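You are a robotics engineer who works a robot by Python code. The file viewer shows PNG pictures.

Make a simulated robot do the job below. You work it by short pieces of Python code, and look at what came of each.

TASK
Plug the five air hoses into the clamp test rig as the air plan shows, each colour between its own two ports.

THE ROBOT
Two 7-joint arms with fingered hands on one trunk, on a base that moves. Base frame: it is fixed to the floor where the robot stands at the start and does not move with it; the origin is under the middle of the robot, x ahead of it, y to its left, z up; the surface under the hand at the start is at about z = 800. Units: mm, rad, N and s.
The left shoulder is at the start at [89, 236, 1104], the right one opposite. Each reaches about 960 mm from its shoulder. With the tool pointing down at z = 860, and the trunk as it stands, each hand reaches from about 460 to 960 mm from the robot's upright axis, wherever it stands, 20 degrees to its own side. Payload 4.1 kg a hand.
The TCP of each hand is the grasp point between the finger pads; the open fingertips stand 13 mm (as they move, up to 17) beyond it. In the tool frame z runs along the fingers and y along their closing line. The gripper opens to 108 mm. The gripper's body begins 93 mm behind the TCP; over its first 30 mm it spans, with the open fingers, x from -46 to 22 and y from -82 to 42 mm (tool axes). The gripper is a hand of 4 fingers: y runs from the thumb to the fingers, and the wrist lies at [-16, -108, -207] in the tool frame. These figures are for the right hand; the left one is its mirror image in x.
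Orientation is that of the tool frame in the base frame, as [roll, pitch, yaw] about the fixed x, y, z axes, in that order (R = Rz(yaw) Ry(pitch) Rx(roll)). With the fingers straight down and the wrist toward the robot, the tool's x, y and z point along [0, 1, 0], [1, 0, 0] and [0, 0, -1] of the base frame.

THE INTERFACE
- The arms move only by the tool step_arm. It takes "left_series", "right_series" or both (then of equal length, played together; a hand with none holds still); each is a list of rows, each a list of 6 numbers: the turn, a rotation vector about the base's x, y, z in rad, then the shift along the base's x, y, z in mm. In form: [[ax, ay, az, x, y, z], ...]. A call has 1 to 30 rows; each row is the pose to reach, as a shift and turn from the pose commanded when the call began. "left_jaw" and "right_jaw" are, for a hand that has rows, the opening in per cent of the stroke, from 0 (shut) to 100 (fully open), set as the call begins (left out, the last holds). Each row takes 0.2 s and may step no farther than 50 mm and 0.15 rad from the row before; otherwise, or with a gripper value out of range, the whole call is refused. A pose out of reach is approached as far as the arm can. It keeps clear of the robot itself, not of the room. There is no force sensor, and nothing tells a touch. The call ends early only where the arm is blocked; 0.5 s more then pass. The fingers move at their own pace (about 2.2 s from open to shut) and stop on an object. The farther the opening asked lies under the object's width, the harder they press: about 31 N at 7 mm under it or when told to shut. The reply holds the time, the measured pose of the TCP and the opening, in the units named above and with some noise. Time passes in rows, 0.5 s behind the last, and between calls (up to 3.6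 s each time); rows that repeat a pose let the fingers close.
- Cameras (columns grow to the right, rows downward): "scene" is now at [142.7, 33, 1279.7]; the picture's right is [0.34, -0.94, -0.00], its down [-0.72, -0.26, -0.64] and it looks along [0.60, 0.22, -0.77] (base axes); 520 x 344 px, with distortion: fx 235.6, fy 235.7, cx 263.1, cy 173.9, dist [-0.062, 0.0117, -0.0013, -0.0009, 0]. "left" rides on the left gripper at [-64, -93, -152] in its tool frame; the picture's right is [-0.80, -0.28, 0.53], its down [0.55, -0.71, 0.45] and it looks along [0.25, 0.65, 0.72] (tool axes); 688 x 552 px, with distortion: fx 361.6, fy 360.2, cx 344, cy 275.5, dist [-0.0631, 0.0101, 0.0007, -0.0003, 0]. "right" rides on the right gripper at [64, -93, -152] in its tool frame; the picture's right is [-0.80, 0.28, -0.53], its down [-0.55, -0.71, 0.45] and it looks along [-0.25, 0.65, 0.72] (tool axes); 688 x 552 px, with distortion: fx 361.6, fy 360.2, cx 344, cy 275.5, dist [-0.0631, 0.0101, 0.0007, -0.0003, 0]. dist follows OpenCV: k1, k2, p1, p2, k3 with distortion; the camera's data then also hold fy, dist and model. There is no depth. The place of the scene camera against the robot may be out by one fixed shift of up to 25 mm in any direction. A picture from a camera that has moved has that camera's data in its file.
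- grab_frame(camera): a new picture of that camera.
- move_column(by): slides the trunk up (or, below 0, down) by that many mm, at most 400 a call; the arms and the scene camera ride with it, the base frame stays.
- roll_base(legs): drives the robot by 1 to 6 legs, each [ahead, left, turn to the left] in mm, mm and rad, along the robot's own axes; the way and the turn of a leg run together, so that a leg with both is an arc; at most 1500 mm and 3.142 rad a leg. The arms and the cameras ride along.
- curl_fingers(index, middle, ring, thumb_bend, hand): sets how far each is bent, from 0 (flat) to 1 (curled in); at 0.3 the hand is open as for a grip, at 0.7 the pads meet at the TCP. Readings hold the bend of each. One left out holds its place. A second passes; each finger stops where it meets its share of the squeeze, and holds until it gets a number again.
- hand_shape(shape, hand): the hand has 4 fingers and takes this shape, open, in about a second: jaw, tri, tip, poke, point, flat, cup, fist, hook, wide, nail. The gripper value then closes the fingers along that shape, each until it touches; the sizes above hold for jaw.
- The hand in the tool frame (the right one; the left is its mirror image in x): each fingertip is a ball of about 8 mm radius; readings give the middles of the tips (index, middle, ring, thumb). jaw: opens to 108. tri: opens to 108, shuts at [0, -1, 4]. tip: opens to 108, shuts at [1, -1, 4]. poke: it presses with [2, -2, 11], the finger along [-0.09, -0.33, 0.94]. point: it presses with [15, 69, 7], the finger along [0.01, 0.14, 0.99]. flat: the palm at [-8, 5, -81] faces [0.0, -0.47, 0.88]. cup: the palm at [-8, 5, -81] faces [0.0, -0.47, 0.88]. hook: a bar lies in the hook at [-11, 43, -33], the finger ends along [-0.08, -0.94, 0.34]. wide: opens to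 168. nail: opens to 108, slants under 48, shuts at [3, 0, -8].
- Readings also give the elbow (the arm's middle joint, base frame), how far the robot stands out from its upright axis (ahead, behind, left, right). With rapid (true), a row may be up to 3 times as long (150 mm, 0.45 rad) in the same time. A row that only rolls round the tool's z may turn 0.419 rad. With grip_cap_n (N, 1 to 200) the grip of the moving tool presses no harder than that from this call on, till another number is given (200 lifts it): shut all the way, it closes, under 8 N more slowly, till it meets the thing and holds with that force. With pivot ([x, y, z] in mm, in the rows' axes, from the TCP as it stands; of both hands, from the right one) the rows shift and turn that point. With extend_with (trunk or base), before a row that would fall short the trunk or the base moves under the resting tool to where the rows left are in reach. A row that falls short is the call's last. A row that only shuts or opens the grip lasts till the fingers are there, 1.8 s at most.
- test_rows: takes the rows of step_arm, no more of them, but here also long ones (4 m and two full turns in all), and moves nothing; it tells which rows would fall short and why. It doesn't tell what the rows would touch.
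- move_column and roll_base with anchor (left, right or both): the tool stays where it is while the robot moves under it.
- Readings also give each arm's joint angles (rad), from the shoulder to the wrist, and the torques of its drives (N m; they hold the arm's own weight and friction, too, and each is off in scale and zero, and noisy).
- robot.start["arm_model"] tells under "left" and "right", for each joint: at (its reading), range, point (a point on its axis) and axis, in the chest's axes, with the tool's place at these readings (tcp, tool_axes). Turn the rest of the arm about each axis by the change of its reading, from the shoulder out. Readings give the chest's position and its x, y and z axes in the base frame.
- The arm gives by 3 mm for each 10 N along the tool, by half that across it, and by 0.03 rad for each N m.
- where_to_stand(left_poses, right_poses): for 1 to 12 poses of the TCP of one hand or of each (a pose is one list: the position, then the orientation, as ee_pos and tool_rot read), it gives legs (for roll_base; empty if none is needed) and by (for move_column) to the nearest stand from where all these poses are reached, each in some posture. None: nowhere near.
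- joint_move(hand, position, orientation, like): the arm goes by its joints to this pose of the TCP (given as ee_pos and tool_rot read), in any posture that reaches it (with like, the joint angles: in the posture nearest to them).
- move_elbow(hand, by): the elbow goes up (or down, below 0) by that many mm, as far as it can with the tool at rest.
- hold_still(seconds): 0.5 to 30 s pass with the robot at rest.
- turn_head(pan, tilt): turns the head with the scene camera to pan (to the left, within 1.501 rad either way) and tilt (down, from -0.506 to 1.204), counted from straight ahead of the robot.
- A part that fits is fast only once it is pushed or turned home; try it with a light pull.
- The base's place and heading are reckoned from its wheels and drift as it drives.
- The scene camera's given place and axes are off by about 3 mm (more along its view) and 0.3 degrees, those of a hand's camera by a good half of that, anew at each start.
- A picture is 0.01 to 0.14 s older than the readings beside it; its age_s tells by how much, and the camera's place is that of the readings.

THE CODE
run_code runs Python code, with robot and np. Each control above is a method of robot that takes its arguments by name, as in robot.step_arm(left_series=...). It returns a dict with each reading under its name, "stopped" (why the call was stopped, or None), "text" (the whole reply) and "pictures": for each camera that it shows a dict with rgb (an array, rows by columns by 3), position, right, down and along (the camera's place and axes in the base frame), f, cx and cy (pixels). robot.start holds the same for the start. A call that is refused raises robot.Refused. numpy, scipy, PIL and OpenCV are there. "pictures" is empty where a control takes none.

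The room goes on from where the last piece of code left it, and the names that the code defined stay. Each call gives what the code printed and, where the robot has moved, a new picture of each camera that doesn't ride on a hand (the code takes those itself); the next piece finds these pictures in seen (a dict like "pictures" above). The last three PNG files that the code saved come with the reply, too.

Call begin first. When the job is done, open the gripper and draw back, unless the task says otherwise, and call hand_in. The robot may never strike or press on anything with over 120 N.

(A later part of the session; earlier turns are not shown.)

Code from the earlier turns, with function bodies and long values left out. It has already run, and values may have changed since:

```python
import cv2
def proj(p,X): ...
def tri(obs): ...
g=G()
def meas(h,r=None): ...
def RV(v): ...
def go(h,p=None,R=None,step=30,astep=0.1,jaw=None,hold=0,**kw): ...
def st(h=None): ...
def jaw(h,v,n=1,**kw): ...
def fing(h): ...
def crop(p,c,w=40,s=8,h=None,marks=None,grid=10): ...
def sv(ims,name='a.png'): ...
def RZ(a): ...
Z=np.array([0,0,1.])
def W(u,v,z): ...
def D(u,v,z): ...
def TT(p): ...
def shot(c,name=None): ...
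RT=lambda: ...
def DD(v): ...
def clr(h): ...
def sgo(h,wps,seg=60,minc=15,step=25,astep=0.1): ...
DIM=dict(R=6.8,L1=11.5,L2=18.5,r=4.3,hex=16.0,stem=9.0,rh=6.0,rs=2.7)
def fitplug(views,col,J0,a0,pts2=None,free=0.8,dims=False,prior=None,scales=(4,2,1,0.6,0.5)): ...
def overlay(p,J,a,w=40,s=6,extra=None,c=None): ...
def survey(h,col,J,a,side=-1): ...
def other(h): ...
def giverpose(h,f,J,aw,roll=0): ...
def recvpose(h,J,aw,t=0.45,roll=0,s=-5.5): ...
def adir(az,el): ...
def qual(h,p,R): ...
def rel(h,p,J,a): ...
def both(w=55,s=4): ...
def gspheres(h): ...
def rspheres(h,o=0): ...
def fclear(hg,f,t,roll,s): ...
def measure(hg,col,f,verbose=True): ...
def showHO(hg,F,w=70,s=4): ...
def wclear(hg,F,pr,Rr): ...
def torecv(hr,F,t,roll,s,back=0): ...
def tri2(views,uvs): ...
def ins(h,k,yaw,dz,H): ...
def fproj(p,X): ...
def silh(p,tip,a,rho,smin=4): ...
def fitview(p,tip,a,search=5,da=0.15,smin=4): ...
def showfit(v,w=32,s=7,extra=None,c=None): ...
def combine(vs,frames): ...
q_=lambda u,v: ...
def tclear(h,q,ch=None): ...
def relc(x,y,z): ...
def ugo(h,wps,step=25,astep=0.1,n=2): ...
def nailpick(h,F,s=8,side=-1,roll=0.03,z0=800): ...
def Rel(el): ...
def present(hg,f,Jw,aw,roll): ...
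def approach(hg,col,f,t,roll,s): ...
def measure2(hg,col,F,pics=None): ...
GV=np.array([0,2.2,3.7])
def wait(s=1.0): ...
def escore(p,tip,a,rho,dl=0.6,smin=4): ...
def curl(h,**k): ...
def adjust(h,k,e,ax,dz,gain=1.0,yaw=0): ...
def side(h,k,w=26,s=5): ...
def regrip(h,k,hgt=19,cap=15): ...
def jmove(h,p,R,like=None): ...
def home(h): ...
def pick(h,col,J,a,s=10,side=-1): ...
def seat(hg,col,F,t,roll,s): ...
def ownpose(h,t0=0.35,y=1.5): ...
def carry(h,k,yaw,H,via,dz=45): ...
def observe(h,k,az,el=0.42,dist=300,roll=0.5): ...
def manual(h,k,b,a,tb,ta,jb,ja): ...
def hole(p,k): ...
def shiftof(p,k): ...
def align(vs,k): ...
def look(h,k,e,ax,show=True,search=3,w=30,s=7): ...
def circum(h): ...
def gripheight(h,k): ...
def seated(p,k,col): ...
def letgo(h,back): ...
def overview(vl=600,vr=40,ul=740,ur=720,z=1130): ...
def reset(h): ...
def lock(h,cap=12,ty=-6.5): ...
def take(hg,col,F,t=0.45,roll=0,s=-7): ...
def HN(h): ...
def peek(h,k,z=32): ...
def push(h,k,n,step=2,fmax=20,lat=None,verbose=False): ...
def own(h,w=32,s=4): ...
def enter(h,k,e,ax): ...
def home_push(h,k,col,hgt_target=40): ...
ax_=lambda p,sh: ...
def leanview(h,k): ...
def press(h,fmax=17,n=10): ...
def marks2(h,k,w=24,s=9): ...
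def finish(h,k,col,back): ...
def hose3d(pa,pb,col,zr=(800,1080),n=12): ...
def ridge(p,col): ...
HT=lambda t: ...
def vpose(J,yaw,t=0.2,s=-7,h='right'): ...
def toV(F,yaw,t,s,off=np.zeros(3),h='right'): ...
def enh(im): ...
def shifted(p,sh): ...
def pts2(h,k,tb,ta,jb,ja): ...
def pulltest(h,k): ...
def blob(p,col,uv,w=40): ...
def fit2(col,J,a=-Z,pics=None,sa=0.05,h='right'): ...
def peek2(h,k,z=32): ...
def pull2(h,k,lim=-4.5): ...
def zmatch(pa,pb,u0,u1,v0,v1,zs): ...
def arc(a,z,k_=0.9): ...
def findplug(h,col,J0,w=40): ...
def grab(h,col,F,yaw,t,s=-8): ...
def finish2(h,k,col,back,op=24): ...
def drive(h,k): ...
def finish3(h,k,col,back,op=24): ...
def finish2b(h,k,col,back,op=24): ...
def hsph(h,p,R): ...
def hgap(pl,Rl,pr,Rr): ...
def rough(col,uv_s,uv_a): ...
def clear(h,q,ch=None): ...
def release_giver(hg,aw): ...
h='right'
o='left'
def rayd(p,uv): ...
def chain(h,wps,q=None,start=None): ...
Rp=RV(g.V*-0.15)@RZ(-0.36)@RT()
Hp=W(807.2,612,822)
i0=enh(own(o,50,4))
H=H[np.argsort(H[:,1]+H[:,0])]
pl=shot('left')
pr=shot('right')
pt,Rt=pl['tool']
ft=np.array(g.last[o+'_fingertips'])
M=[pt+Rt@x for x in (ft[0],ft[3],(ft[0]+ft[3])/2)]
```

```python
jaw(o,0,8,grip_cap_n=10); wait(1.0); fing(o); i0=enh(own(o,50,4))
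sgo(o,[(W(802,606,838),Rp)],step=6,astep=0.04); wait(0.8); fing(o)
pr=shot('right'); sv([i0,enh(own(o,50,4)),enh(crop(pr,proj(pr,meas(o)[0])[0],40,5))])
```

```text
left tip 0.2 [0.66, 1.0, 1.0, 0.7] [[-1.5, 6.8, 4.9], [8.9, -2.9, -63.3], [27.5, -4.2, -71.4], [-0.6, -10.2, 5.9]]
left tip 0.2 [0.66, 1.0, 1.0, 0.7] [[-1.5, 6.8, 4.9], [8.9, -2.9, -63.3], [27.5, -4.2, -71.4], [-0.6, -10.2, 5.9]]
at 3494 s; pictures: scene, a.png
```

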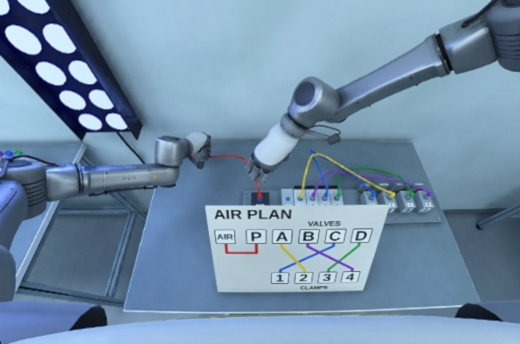

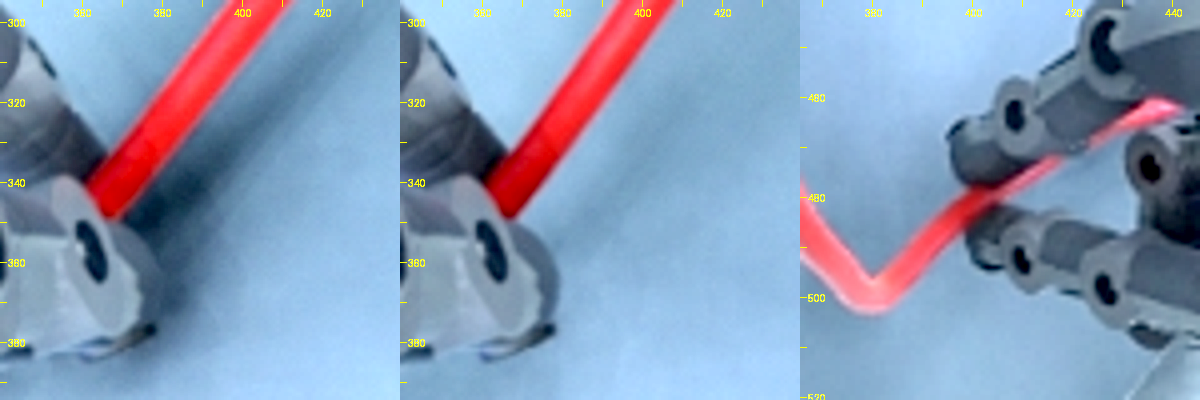

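```python
p0,R0=g.cmd[h]
pH,RH=vpose(W(690,120,1130),2.9,0.3)
chain(h,[(p0+D(10,-30,80),R0),(pH,RH)])
print(sgo(h,[(p0+D(10,-30,80),R0),(pH,RH)]),clr(h))
print(sgo(o,[(W(790,595,865),Rp),(W(770,572,925),RZ(-0.5)@RT())],step=8,astep=0.04),clr(o)); wait(0.8); fing(o)
pl=shot('left'); pr=shot('right'); sv([pl['rgb'],pr['rgb']])
```

```text
[ 616.  352. 1094.] m 0.49 [ 82. 191.] [ 1.69  0.83 -2.07  1.8  -0.46  0.61  1.15]
[ 692.  118. 1141.] m 0.51 [120.  71.] [ 1.62  1.07 -2.04  1.33 -0.55  1.48  0.33]
True [191.  75.]
True [139.  83.]
left tip 0.2 [0.66, 1.0, 1.0, 0.7] [[-1.5, 6.8, 4.9], [8.9, -2.9, -63.3], [27.5, -4.2, -71.4], [-0.6, -10.2, 5.9]]
at 3507 s; pictures: scene, a.png
```

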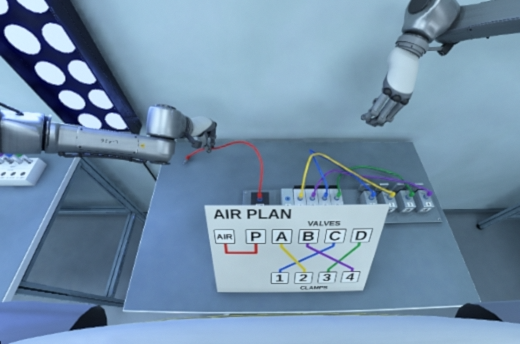

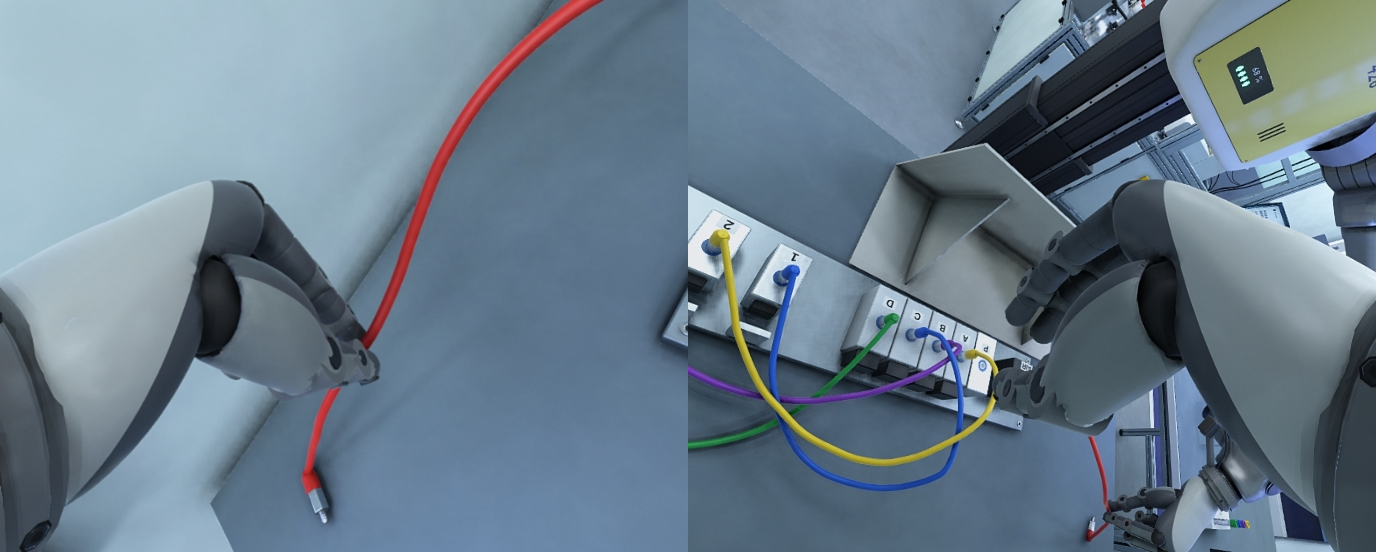

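```python
print(sgo(o,[(W(740,530,1030),RZ(-0.9)@RT()),(W(705,470,1100),RZ(-1.6)@RT())],step=10,astep=0.05),clr(o)); wait(1); fing(o); st(o)
pl=shot('left'); pr=shot('right'); sv([pl['rgb'],pr['rgb']])
```

```text
True [214. 138.]
left tip 0.2 [0.66, 1.0, 1.0, 0.7] [[-1.5, 6.8, 4.9], [8.9, -2.9, -63.3], [27.5, -4.2, -71.4], [-0.6, -10.2, 5.9]]
left [ 752.5  386.1 1099.9] [ 3.138 -0.001 -0.144] w 0.2 q [ 1.977  0.778 -2.564  1.857  0.574  0.421  0.874] elb [622.9, 658.8, 1564.7] err [-1.158 -0.591 -0.1  ] [-0.004 -0.     0.003]
at 3518 s; pictures: scene, a.png
```

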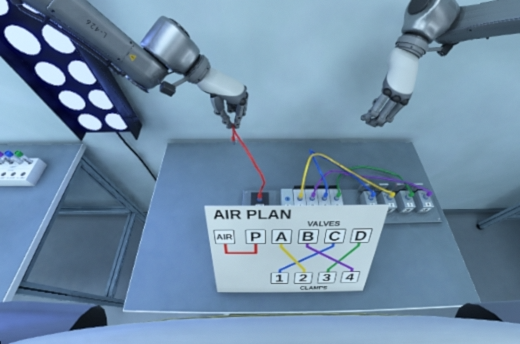

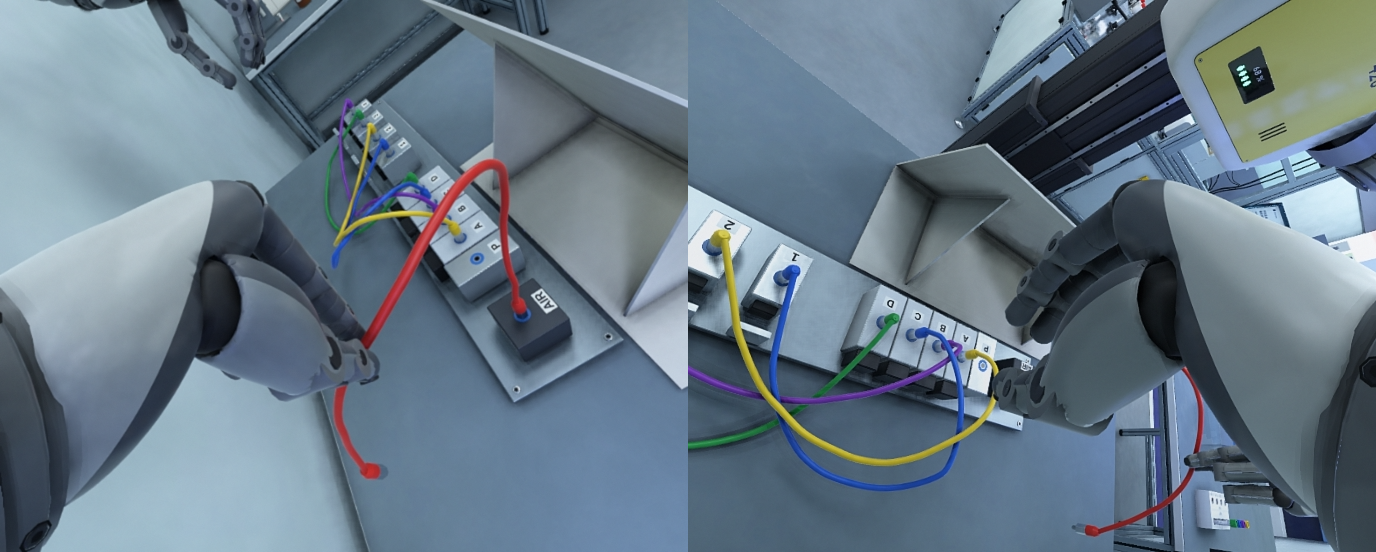

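```python
X,r=tri([(pl,(372,470)),(pr,(1093-688,531))]); print(TT(X),r, DD(X-meas(o)[0]))
wp=[(W(692,445,1120),RZ(-2.2)@RT()),(W(680,420,1135),RZ(-2.85)@RT()@RV([0,0.1,0]))]
chain(o,wp); print(hgap(*wp[-1],*g.cmd[h]))
```

```text
[789.599 487.385 945.646] [array([-1.4,  0.9]), array([-0.4, -1.2])] [  85.679   18.109 -154.254]
[ 692.  445. 1120.] m 0.05 [199.  88.] [ 1.95  0.65 -2.51  1.56  0.15  0.9   0.87]
[ 680.  420. 1135.] m 0.07 [182.  75.] [ 1.95  0.53 -2.44  1.39 -0.06  1.21  0.51]
228.4
at 3518 s; pictures: none, as the robot has not moved
```

```python
wp=[(W(695,452,1125),RZ(-2.2)@RT()@RV([0,0.25,0])),(W(682,435,1145),RZ(-2.8)@RT()@RV([0,0.55,0]))]
chain(o,wp); print(hgap(*wp[-1],*g.cmd[h]))
print(sgo(o,wp,step=10,astep=0.05),clr(o)); wait(1.5); fing(o); st(o)
pl=shot('left'); pr=shot('right'); sv([pl['rgb'],pr['rgb']])
```

```text
[ 695.  452. 1125.] m 0.05 [196. 127.] [ 1.94  0.81 -2.46  1.75  0.2   0.65  0.61]
[ 682.  435. 1145.] m 0.13 [184. 105.] [ 1.84  0.84 -2.32  1.63  0.02  0.97  0.15]
274.4
True [182. 109.]
left tip 0.2 [0.66, 1.0, 1.0, 0.7] [[-1.5, 6.8, 4.9], [8.9, -2.9, -63.3], [27.5, -4.2, -71.4], [-1.0, -10.1, 4.1]]
left [ 725.9  353.7 1145.2] [ 3.134 -0.547 -1.342] w 0.2 q [ 1.707  0.895 -2.089  1.597 -0.211  0.997  0.353] elb [635.7, 718.1, 1486.2] err [-0.789 -0.949  0.2  ] [0.001 0.007 0.002]
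at 3529 s; pictures: scene, a.png
```

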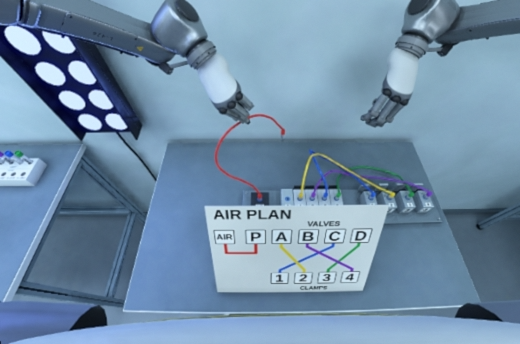

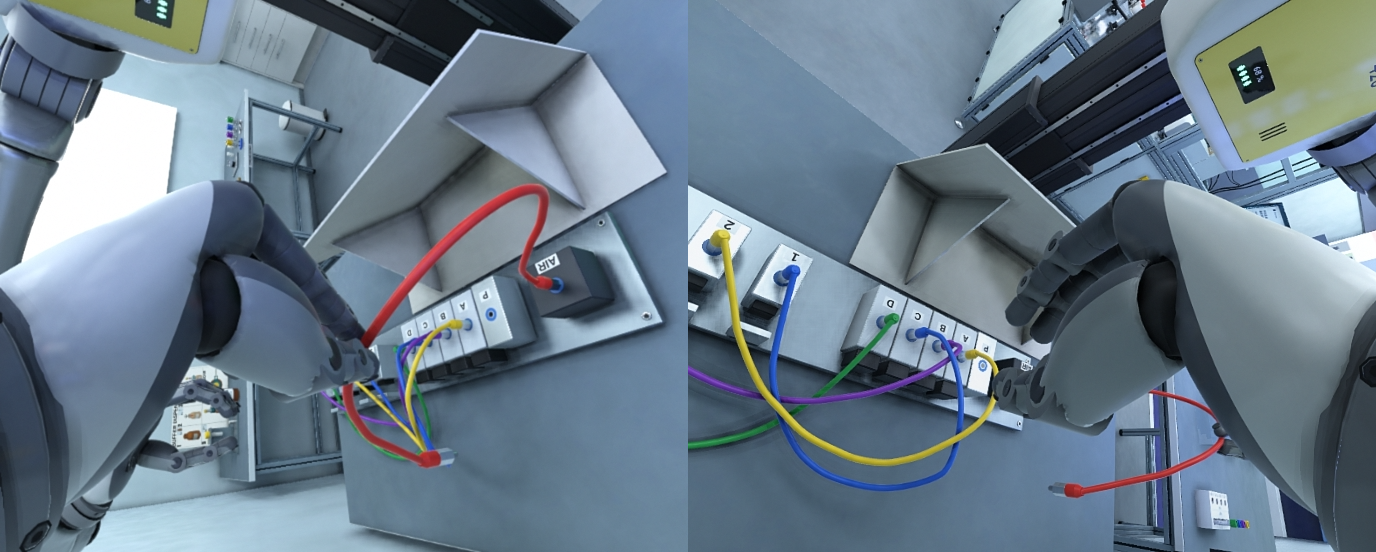

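```python
X,r=tri([(pl,blob(pl,'red',(431,459),10)[0]),(pr,blob(pr,'red',(1074-688,490),10)[0])]); print(TT(X),r)
J0=X-Z*7
jaw(h,40,3)
pv_,Rv_=vpose(J0+D(14,-55,55),2.9,0.3); print(qual(h,pv_,Rv_),hgap(*g.cmd[o],pv_,Rv_),hgap(*g.cmd[o],*vpose(J0,2.9,0.3,-8)))
print(sgo(h,[(pv_,Rv_)],step=15),clr(h)); wait(1.5)
F=findplug(h,'red',J0,25)
```

```text
[ 748.125  331.074 1022.166] [array([-0.1, -0.7]), array([-0. ,  0.6])]
m 0.51 clr [233.  -1.] q [ 1.55  0.61 -2.04  0.94 -0.4   1.46  0.38] 124.0 72.6
too near right [233.  -1.] [224.  11.] [ 764.     274.486 1080.7  ]
False [224.  11.]
(array([334, 379]), np.float64(7.560527213986681)) (array([427, 458]), np.float64(7.303649397719473)) [ 747.886  329.727 1020.554] [array([ 0.1, -0.6]), array([0.3, 0.6])]
[ 747.614  332.432 1013.696] [ 0.019 -0.045 -0.999] [-0.308 -0.795  0.319] [68, 71]
at 3538 s; pictures: scene, a.png
```

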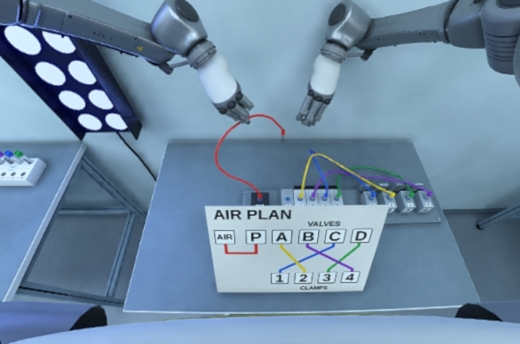

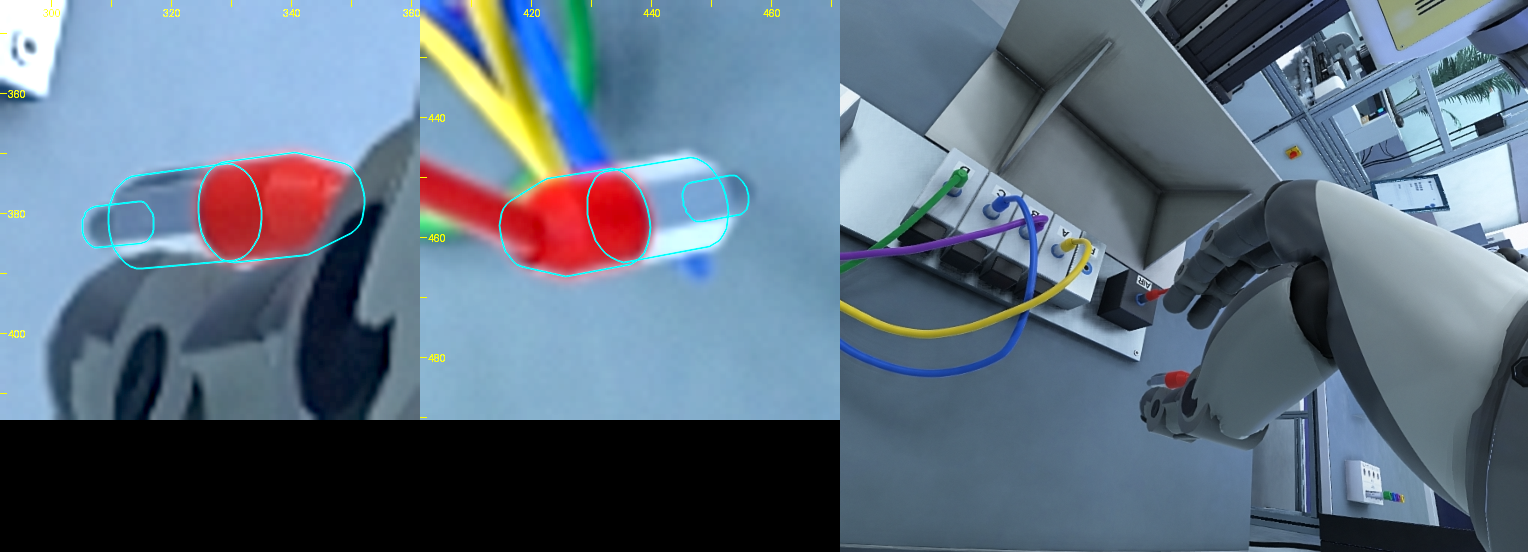

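```python
print(sgo(h,[(g.cmd[h][0]+D(-45,0,10),None)],step=12),clr(h))
print(sgo(o,[(g.cmd[o][0]+D(-55,0,10),None)],step=8),clr(o)); wait(1)
J0=F['J']+D(-55,0,10)
pv_,Rv_=vpose(J0+D(14,-55,55),2.9,0.3); print(qual(h,pv_,Rv_),hgap(*g.cmd[o],pv_,Rv_),hgap(*g.cmd[o],*vpose(J0,2.9,0.3,-8)))
print(sgo(h,[(pv_,Rv_)],step=15),clr(h)); wait(2)
F=findplug(h,'red',J0,25); fing(o)
```

```text
True [186.  56.]
True [151. 165.]
m 0.55 clr [183.  54.] q [ 1.59  0.74 -2.02  1.25 -0.46  1.3   0.47] 122.4 71.4
True [180.  60.]
(array([329, 361]), np.float64(8.06059219574239)) (array([424, 453]), np.float64(7.275406638955739)) [ 690.094  328.335 1032.256] [array([ 0. , -0.3]), array([0.1, 0.2])]
[ 689.098  330.958 1025.29 ] [-0.    0.01 -1.  ] [ 0.403 -0.339 -0.02 ] [77, 74]
left tip 0.2 [0.66, 1.0, 1.0, 0.7] [[-1.5, 6.8, 4.9], [8.9, -2.9, -63.3], [27.5, -4.2, -71.4], [-1.0, -10.1, 4.1]]
at 3546 s; pictures: scene, a.png
```

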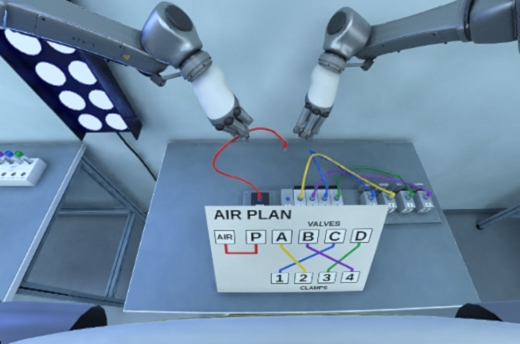

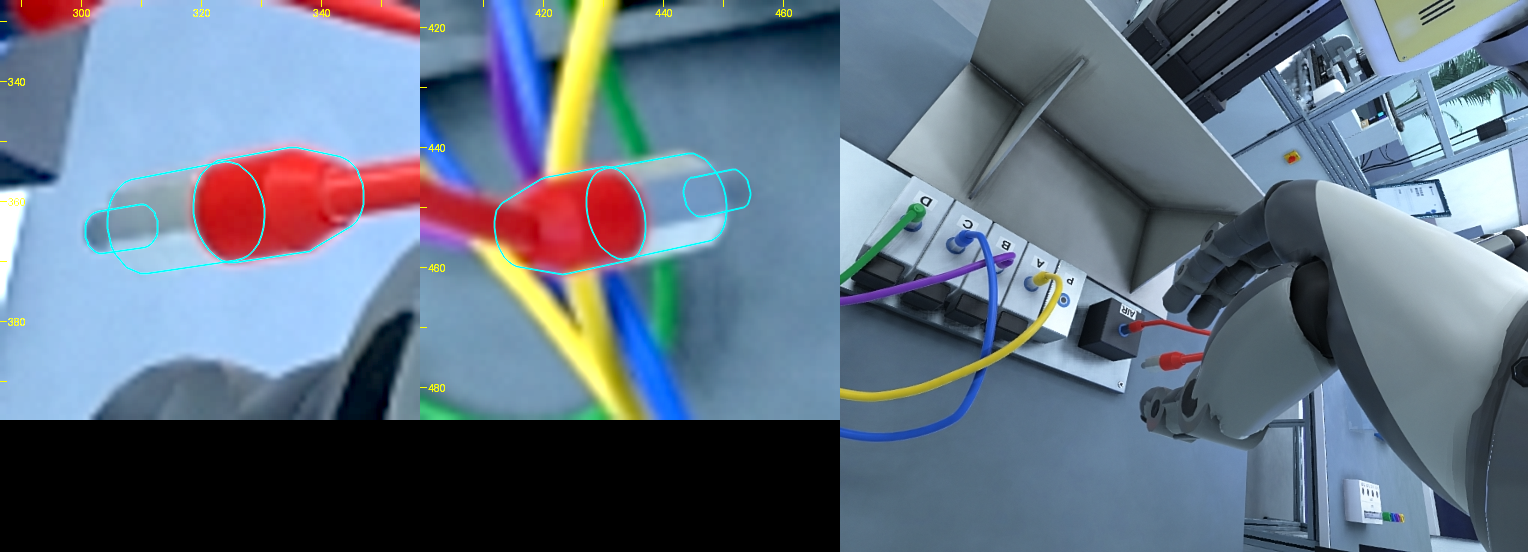

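```python
print(qual(h,*toV(F,2.9,0.3,-8,h=h)))
ok=grab(h,'red',F,2.9,0.3); print(ok)
```

```text
m 0.55 clr [154.  70.] q [ 1.53  0.62 -2.02  1.23 -0.46  1.19  0.51]
error [-1.619  1.048  2.234] [105]
right jaw 0.0 [0.71, 0.67, 0.72, 0.69] [[7.9, 0.9, 4.6], [-8.6, 10.4, 6.2], [-26.4, 0.0, -0.1], [0.2, -12.3, 3.7]]
True
at 3557 s; pictures: scene, a.png
```

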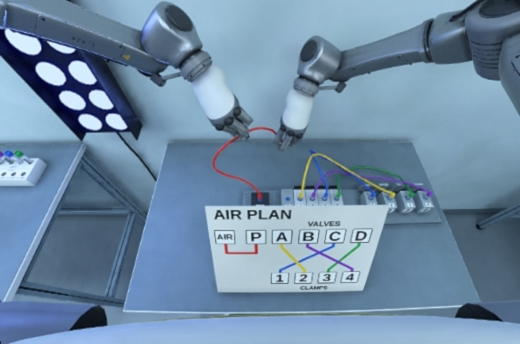

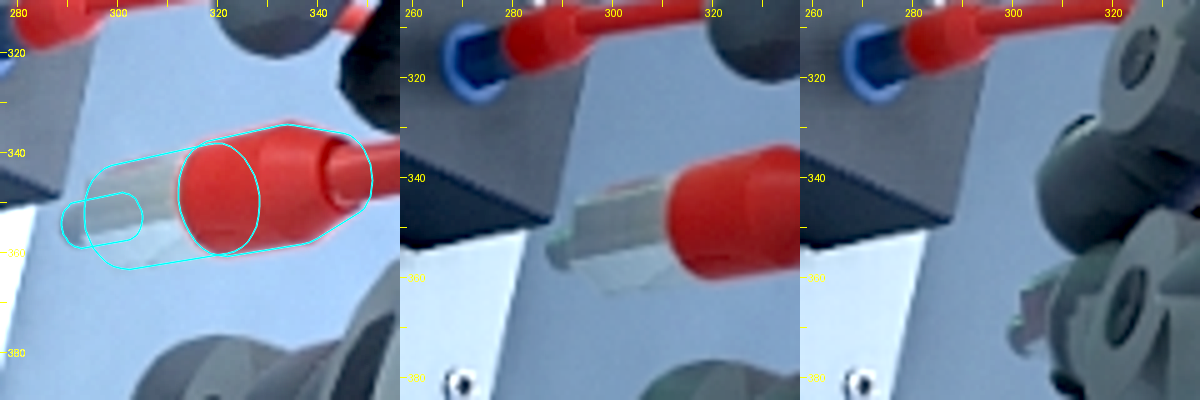

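```python
pl=shot('left'); pr=shot('right'); c_=meas(h)[0]
im=[enh(crop(pl,proj(pl,c_-Z*10)[0],50,5)),enh(own(h,50,5))]
jaw(h,30,4); wait(2.5)
F=findplug(h,'red',F['J'],25); sv(im,'b.png'); print(rel(h,F['pics'][0],F['J']+F['o'][0]+Z*8,F['a']),GV)
```

```text
(array([331, 347]), np.float64(11.327272073229251)) (array([425, 453]), np.float64(7.111359791136703)) [ 689.397  330.271 1033.07 ] [array([-0.1,  1. ]), array([-0.3, -0.6])]
[ 688.81   330.141 1024.666] [-0.018  0.029 -0.999] [ 0.797  0.111 -0.311] [106, 72]
(array([0.049, 1.305, 3.132]), array([0.268, 0.029, 0.963])) [0.  2.2 3.7]
at 3562 s; pictures: scene, a.png, b.png
```

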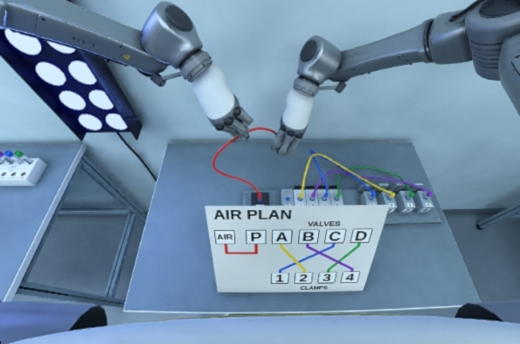

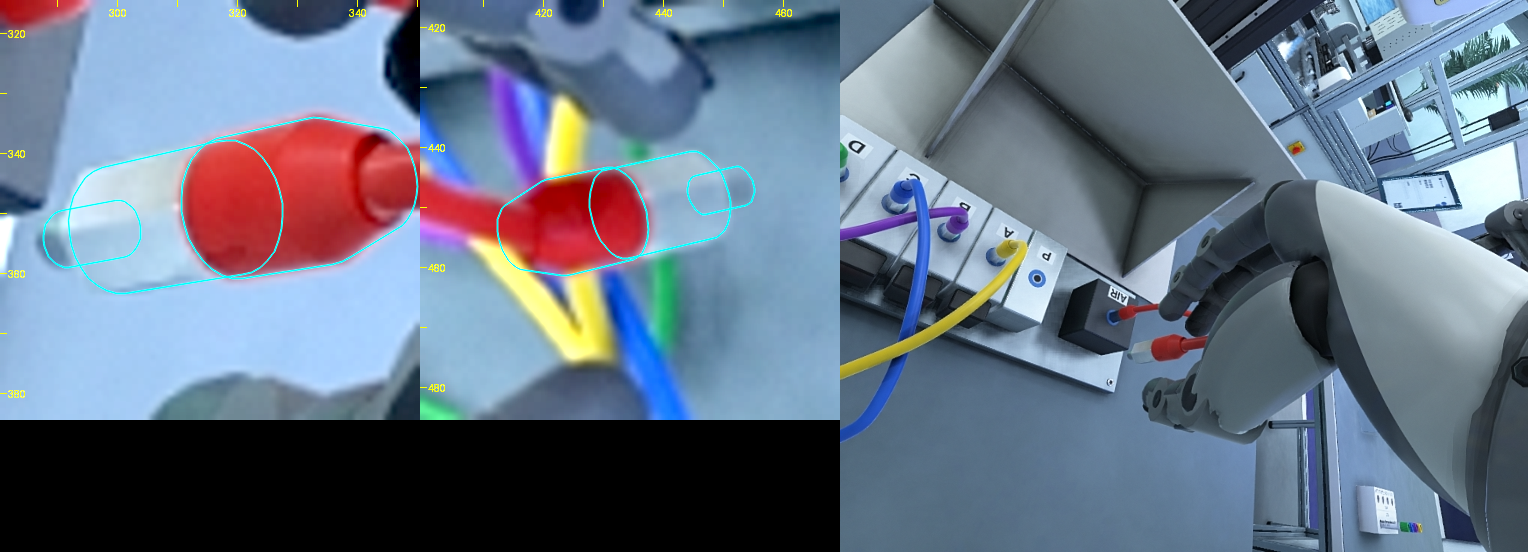

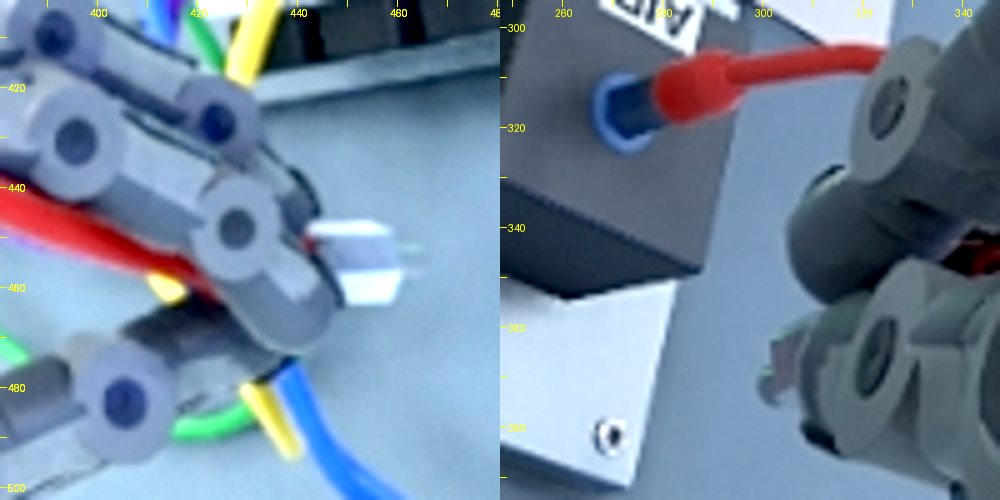

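```python
go(h,g.cmd[h][0]+g.cmd[h][1]@np.array([-2.0,-0.5,0])); wait(1.5)
jaw(h,0,8,grip_cap_n=6); wait(1.2); fing(h)
pl=shot('left'); c_=meas(h)[0]
sv([enh(crop(pl,proj(pl,c_-Z*10)[0],50,5)),enh(own(h,50,5))])
```

```text
right jaw 1.8 [0.68, 0.71, 0.71, 0.67] [[9.4, 8.5, 4.8], [-10.4, 3.9, 3.7], [-27.8, 0.9, 0.8], [-0.3, -13.6, 2.6]]
at 3569 s; pictures: scene, a.png
```

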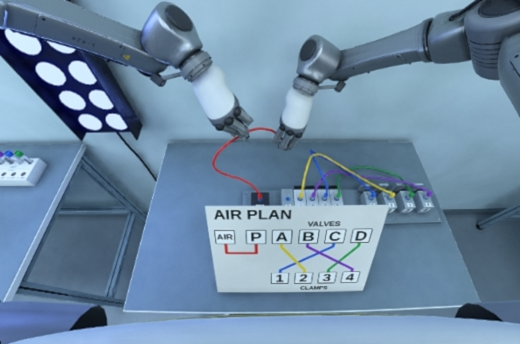

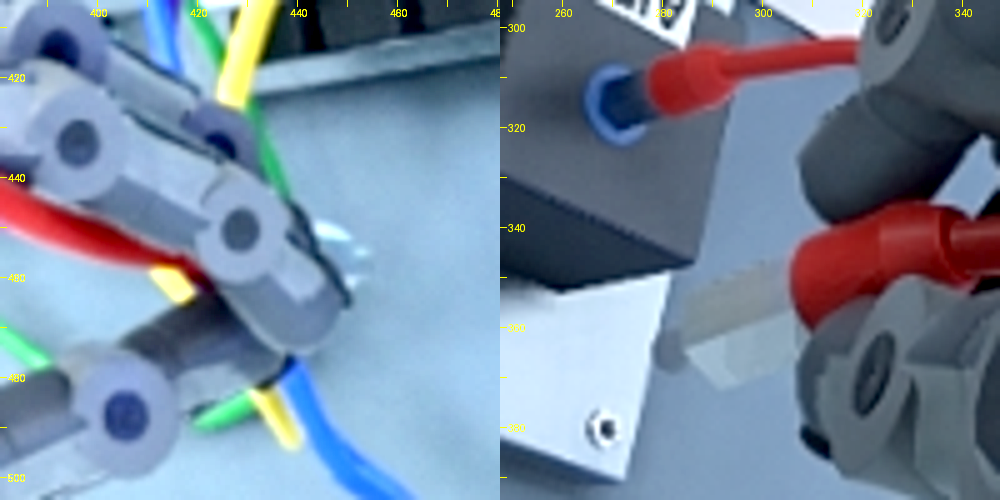

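```python
jaw(h,0,3,grip_cap_n=11); wait(1.0); fing(h); print(circum(h))
pl=shot('left'); pr=shot('right'); c_=meas(h)[0]
sv([enh(crop(pl,proj(pl,c_-Z*15)[0],36,7)),enh(crop(pr,(305,355),36,7))])
```

```text
right jaw 0.3 [0.66, 0.71, 0.71, 0.68] [[8.8, 9.9, 5.6], [-10.0, 3.0, 3.2], [-27.8, 0.9, 0.8], [0.2, -11.4, 3.2]]
(array([1.615, 0.415]), np.float64(11.899256345386137))
at 3571 s; pictures: scene, a.png
```

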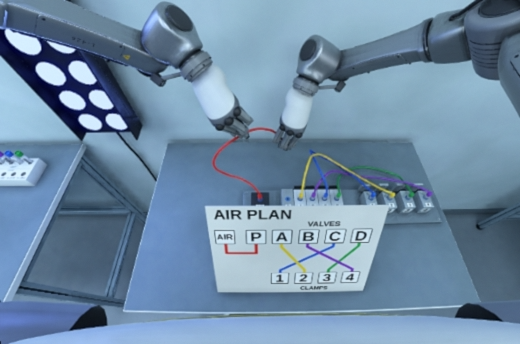

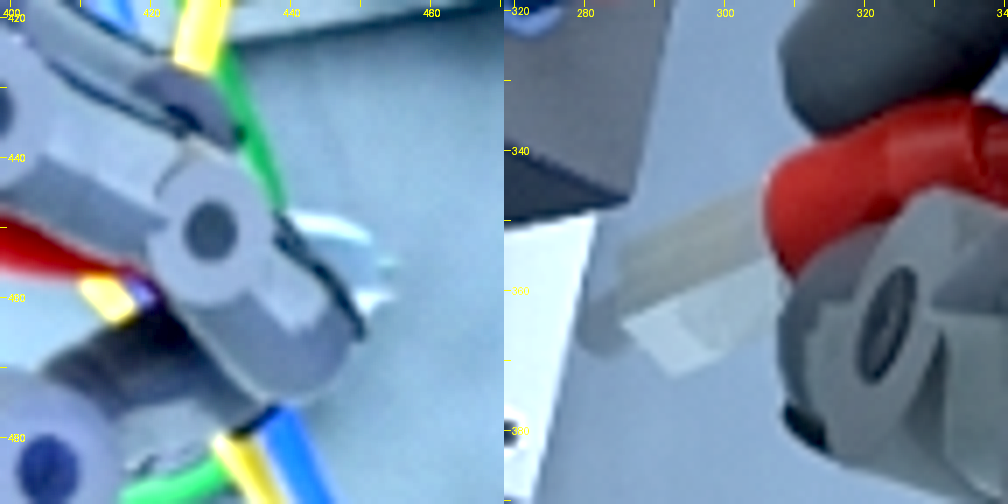

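```python
pt,Rt=pr['tool']
F1=fitplug([pr],'red',pt+Rt@np.array([4,0,11.]),-Z,prior=lambda J_,a_:[0])
print(rel(h,pr,F1['J']+F1['a']*-8,F1['a']),DD(F1['a']),F1['n'])
tp,r=tri([(pr,(282,365.5)),(pl,(455,457))]); print(Rt.T@(tp-pt),r)
sv([enh(overlay(pr,F1['J'],F1['a'],36,7)),enh(overlay(pl,F1['J'],F1['a'],36,7))])
```

```text
(array([-0.016,  4.447, 11.16 ]), array([ 0.289, -0.258,  0.922])) [ 0.254 -0.074 -0.964] [66]
[10.473 -5.991 36.268] [array([-0. ,  0.4]), array([-0.1, -0.3])]
at 3571 s; pictures: a.png
```

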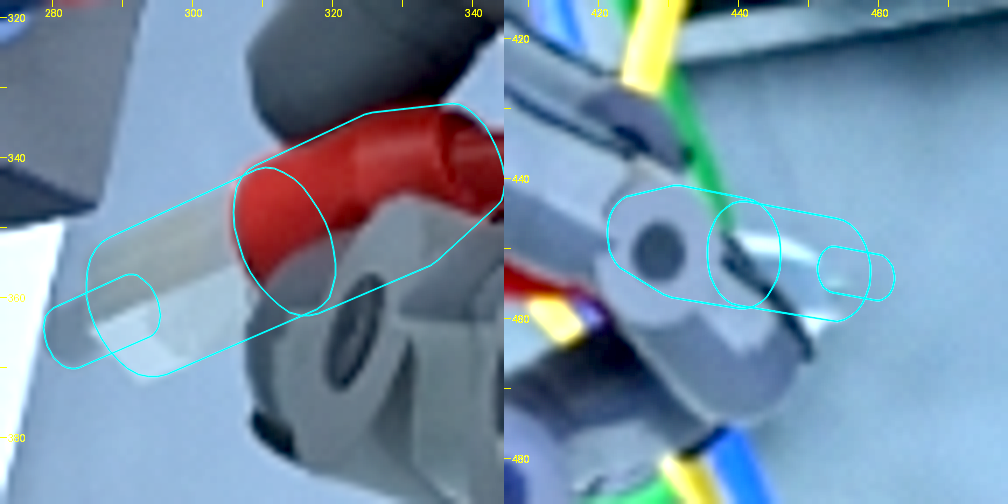

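```python
print(DIM)
jaw(h,30,4,grip_cap_n=6); wait(3)
F=findplug(h,'red',F['J'],25)
c_,a_=rel(h,F['pics'][0],F['J']+F['o'][0]+Z*6.5,F['a']); print(c_,a_)
e=c_-np.array([0.8,1.5,3.7]); print(e)
go(h,g.cmd[h][0]+g.cmd[h][1]@e); wait(1.5)
i0=enh(own(h,40,5))
curl(h,index=0.645,middle=0.655,ring=0.66,thumb_bend=0.665); wait(0.5); i1=enh(own(h,40,5))
jaw(h,0,5,grip_cap_n=6); wait(1.0); fing(h); print(circum(h)); sv([i0,i1,enh(own(h,40,5))],'b.png')
```

```text
{'R': 6.3, 'L1': 11.2, 'L2': 18.3, 'r': 4.3, 'hex': 16.0, 'stem': 9.0, 'rh': 6.0, 'rs': 2.7}
(array([328, 344]), np.float64(11.336937551095815)) (array([426, 453]), np.float64(6.948340139268394)) [ 689.671  330.256 1031.928] [array([-0.1,  0.7]), array([-0.2, -0.4])]
[ 689.284  329.978 1023.435] [-0.003  0.009 -1.   ] [ 0.299 -0.282  0.002] [105, 75]
[2.313 2.572 5.856] [0.282 0.01  0.959]
[1.513 1.072 2.156]
right fingers 17.8 [0.63, 0.63, 0.65, 0.65] [[8.1, 16.6, 4.2], [-10.0, 16.5, 4.0], [-27.1, 14.9, -0.1], [0.2, -13.8, 3.3]]
right jaw 1.9 [0.65, 0.7, 0.71, 0.69] [[9.1, 12.9, 4.6], [-9.3, 5.2, 4.4], [-27.2, 3.3, 0.2], [0.3, -9.0, 3.3]]
(array([2.502, 2.833]), np.float64(12.036456776054658))
at 3583 s; pictures: scene, a.png, b.png
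```

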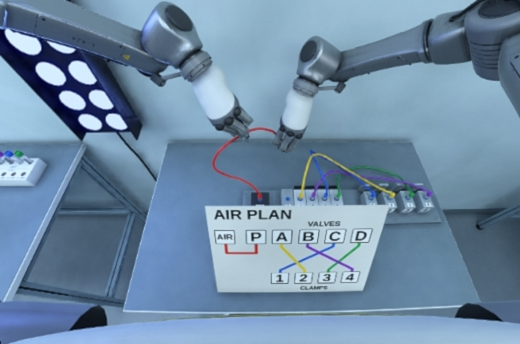

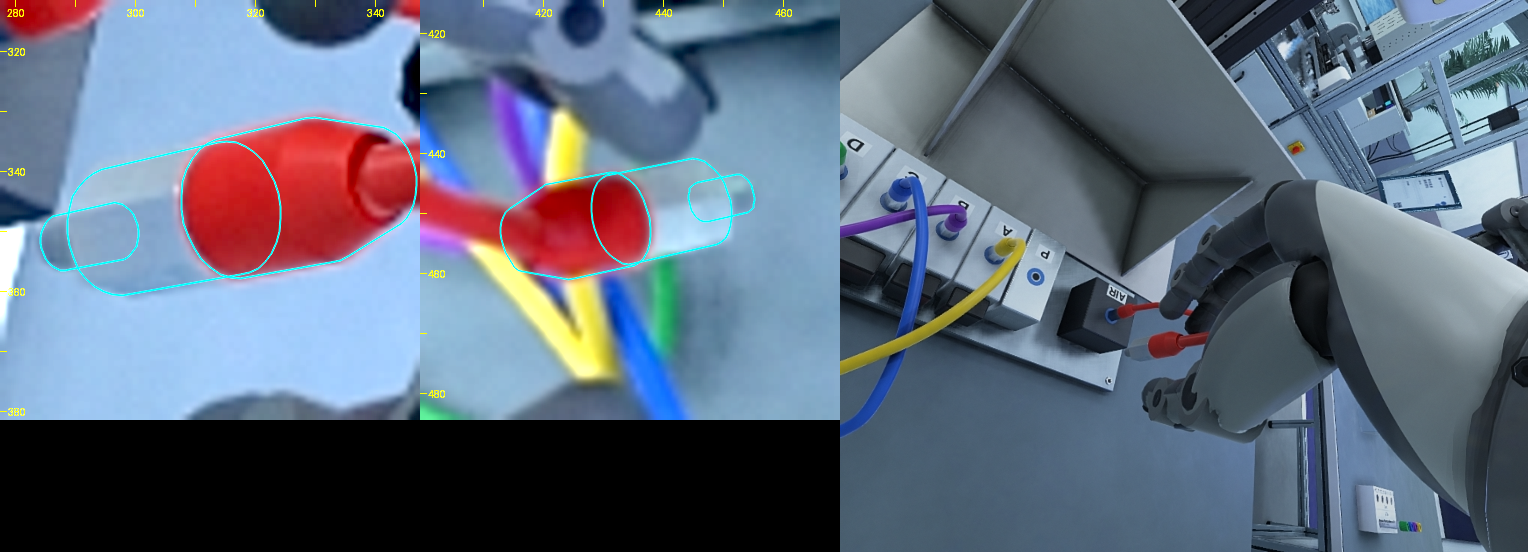

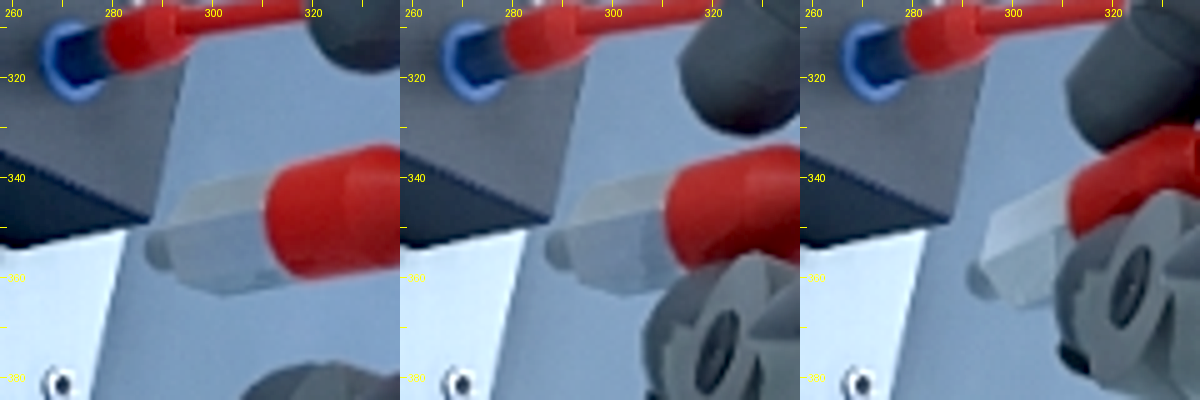

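```python
jaw(h,30,4,grip_cap_n=6); wait(2)
p,R=vpose(F['J'],2.9,0.1,-7); print(hgap(*g.cmd[o],p,R),qual(h,p,R))
go(h,p,R,step=5,astep=0.04); wait(2)
F=findplug(h,'red',F['J'],25)
c_,a_=rel(h,F['pics'][0],F['J']+F['o'][0]+Z*6.5,F['a']); print(c_,a_)
e=c_-np.array([0.2,1.5,3.7]); print(e)
go(h,g.cmd[h][0]+g.cmd[h][1]@e); wait(1.5)
i0=enh(own(h,40,5))
jaw(h,0,8,grip_cap_n=6); wait(1.0); fing(h); print(circum(h)); sv([i0,enh(own(h,40,5))],'b.png')
```

```text
55.7 m 0.48 clr [154.  62.] q [ 1.59  0.51 -2.09  1.14 -0.48  1.29  0.64]
(array([335, 360]), np.float64(10.746731906572286)) (array([438, 455]), np.float64(7.238788495701768)) [ 692.777  336.948 1024.756] [array([ 0. , -0.9]), array([0.3, 0.5])]
[ 692.829  337.83  1020.463] [-0.008  0.026 -1.   ] [-0.522 -0.858  0.119] [96, 72]
[-8.86   0.735  7.999] [0.075 0.019 0.997]
[-9.06  -0.765  4.299]
right jaw 0.0 [0.7, 0.71, 0.72, 0.7] [[8.7, 3.3, 5.4], [-10.1, 0.7, 5.0], [-27.3, -0.2, 1.6], [0.9, -6.1, 4.2]]
(array([-0.882,  3.315]), np.float64(9.5818317855547))
at 3598 s; pictures: scene, a.png, b.png
```

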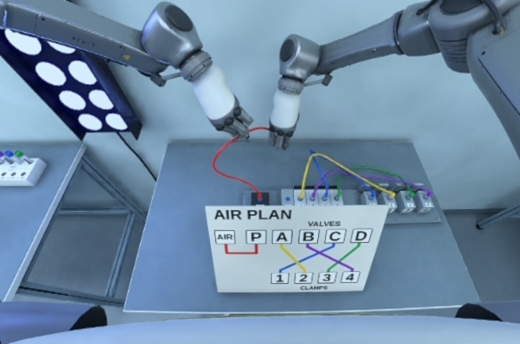

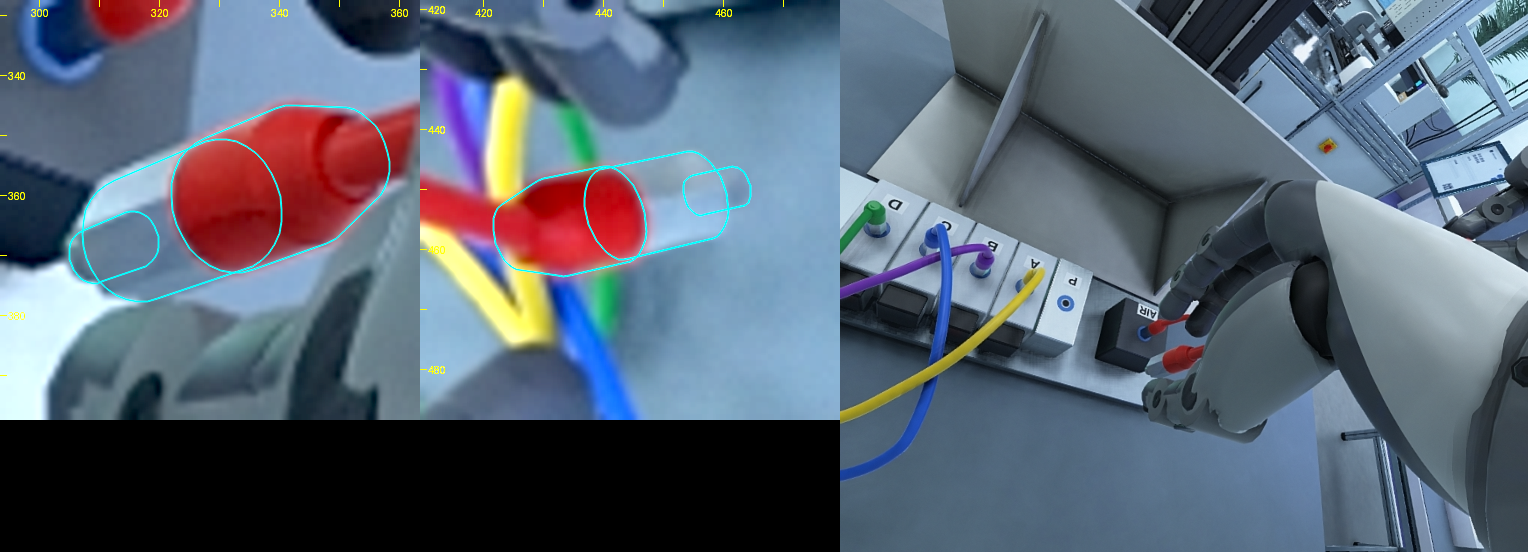

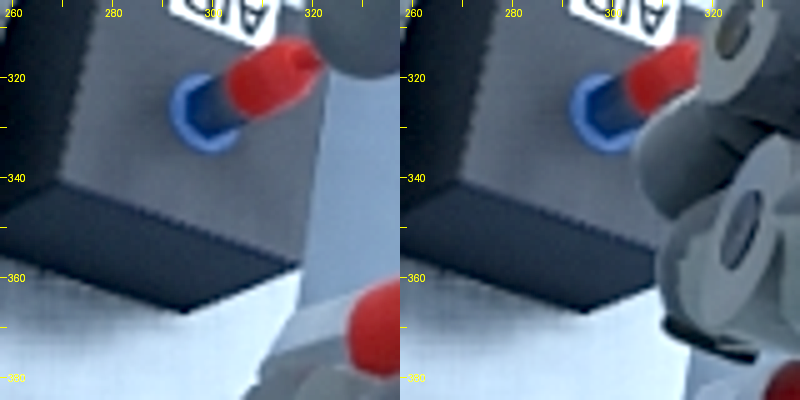

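```python
jaw(h,36,5,grip_cap_n=6); wait(0.5)
J0=W(689.3,330,1023.5)
p,R=vpose(J0+D(4,-20,14),2.9,0.35,-7); go(h,p,R,step=5,astep=0.04); wait(3); fing(o)
F=findplug(h,'red',J0,25); pl=shot('left'); ps_=shot('scene')
sv([pl['rgb'],cv2.resize(ps_['rgb'][70:208,190:330],None,fx=4,fy=4,interpolation=cv2.INTER_CUBIC)],'b.png')
H=hose3d(F['pics'][1],F['pics'][0],'red',zr=(1000,1200),n=8); print(np.round(H))
```

```text
left tip 0.2 [0.66, 1.0, 1.0, 0.7] [[-1.5, 6.8, 4.9], [8.9, -2.9, -63.3], [27.5, -4.2, -71.4], [-1.0, -10.1, 4.1]]
(array([342, 355]), np.float64(10.010555934146884)) (array([430, 452]), np.float64(7.204488127313577)) [ 687.908  334.317 1030.204] [array([-0.3,  2.1]), array([-0.7, -1.4])]
[ 687.535  332.152 1022.653] [-0.    -0.011 -1.   ] [ 1.765 -0.59   0.33 ] [97, 72]
[[ 681.  288. 1033.    6.]
 [ 683.  289. 1027.    4.]
 [ 686.  324. 1041.    8.]
 [ 688.  332. 1029.   13.]
 [ 688.  327. 1038.   15.]
 [ 690.  329. 1032.   12.]]
at 3608 s; pictures: scene, a.png, b.png
```

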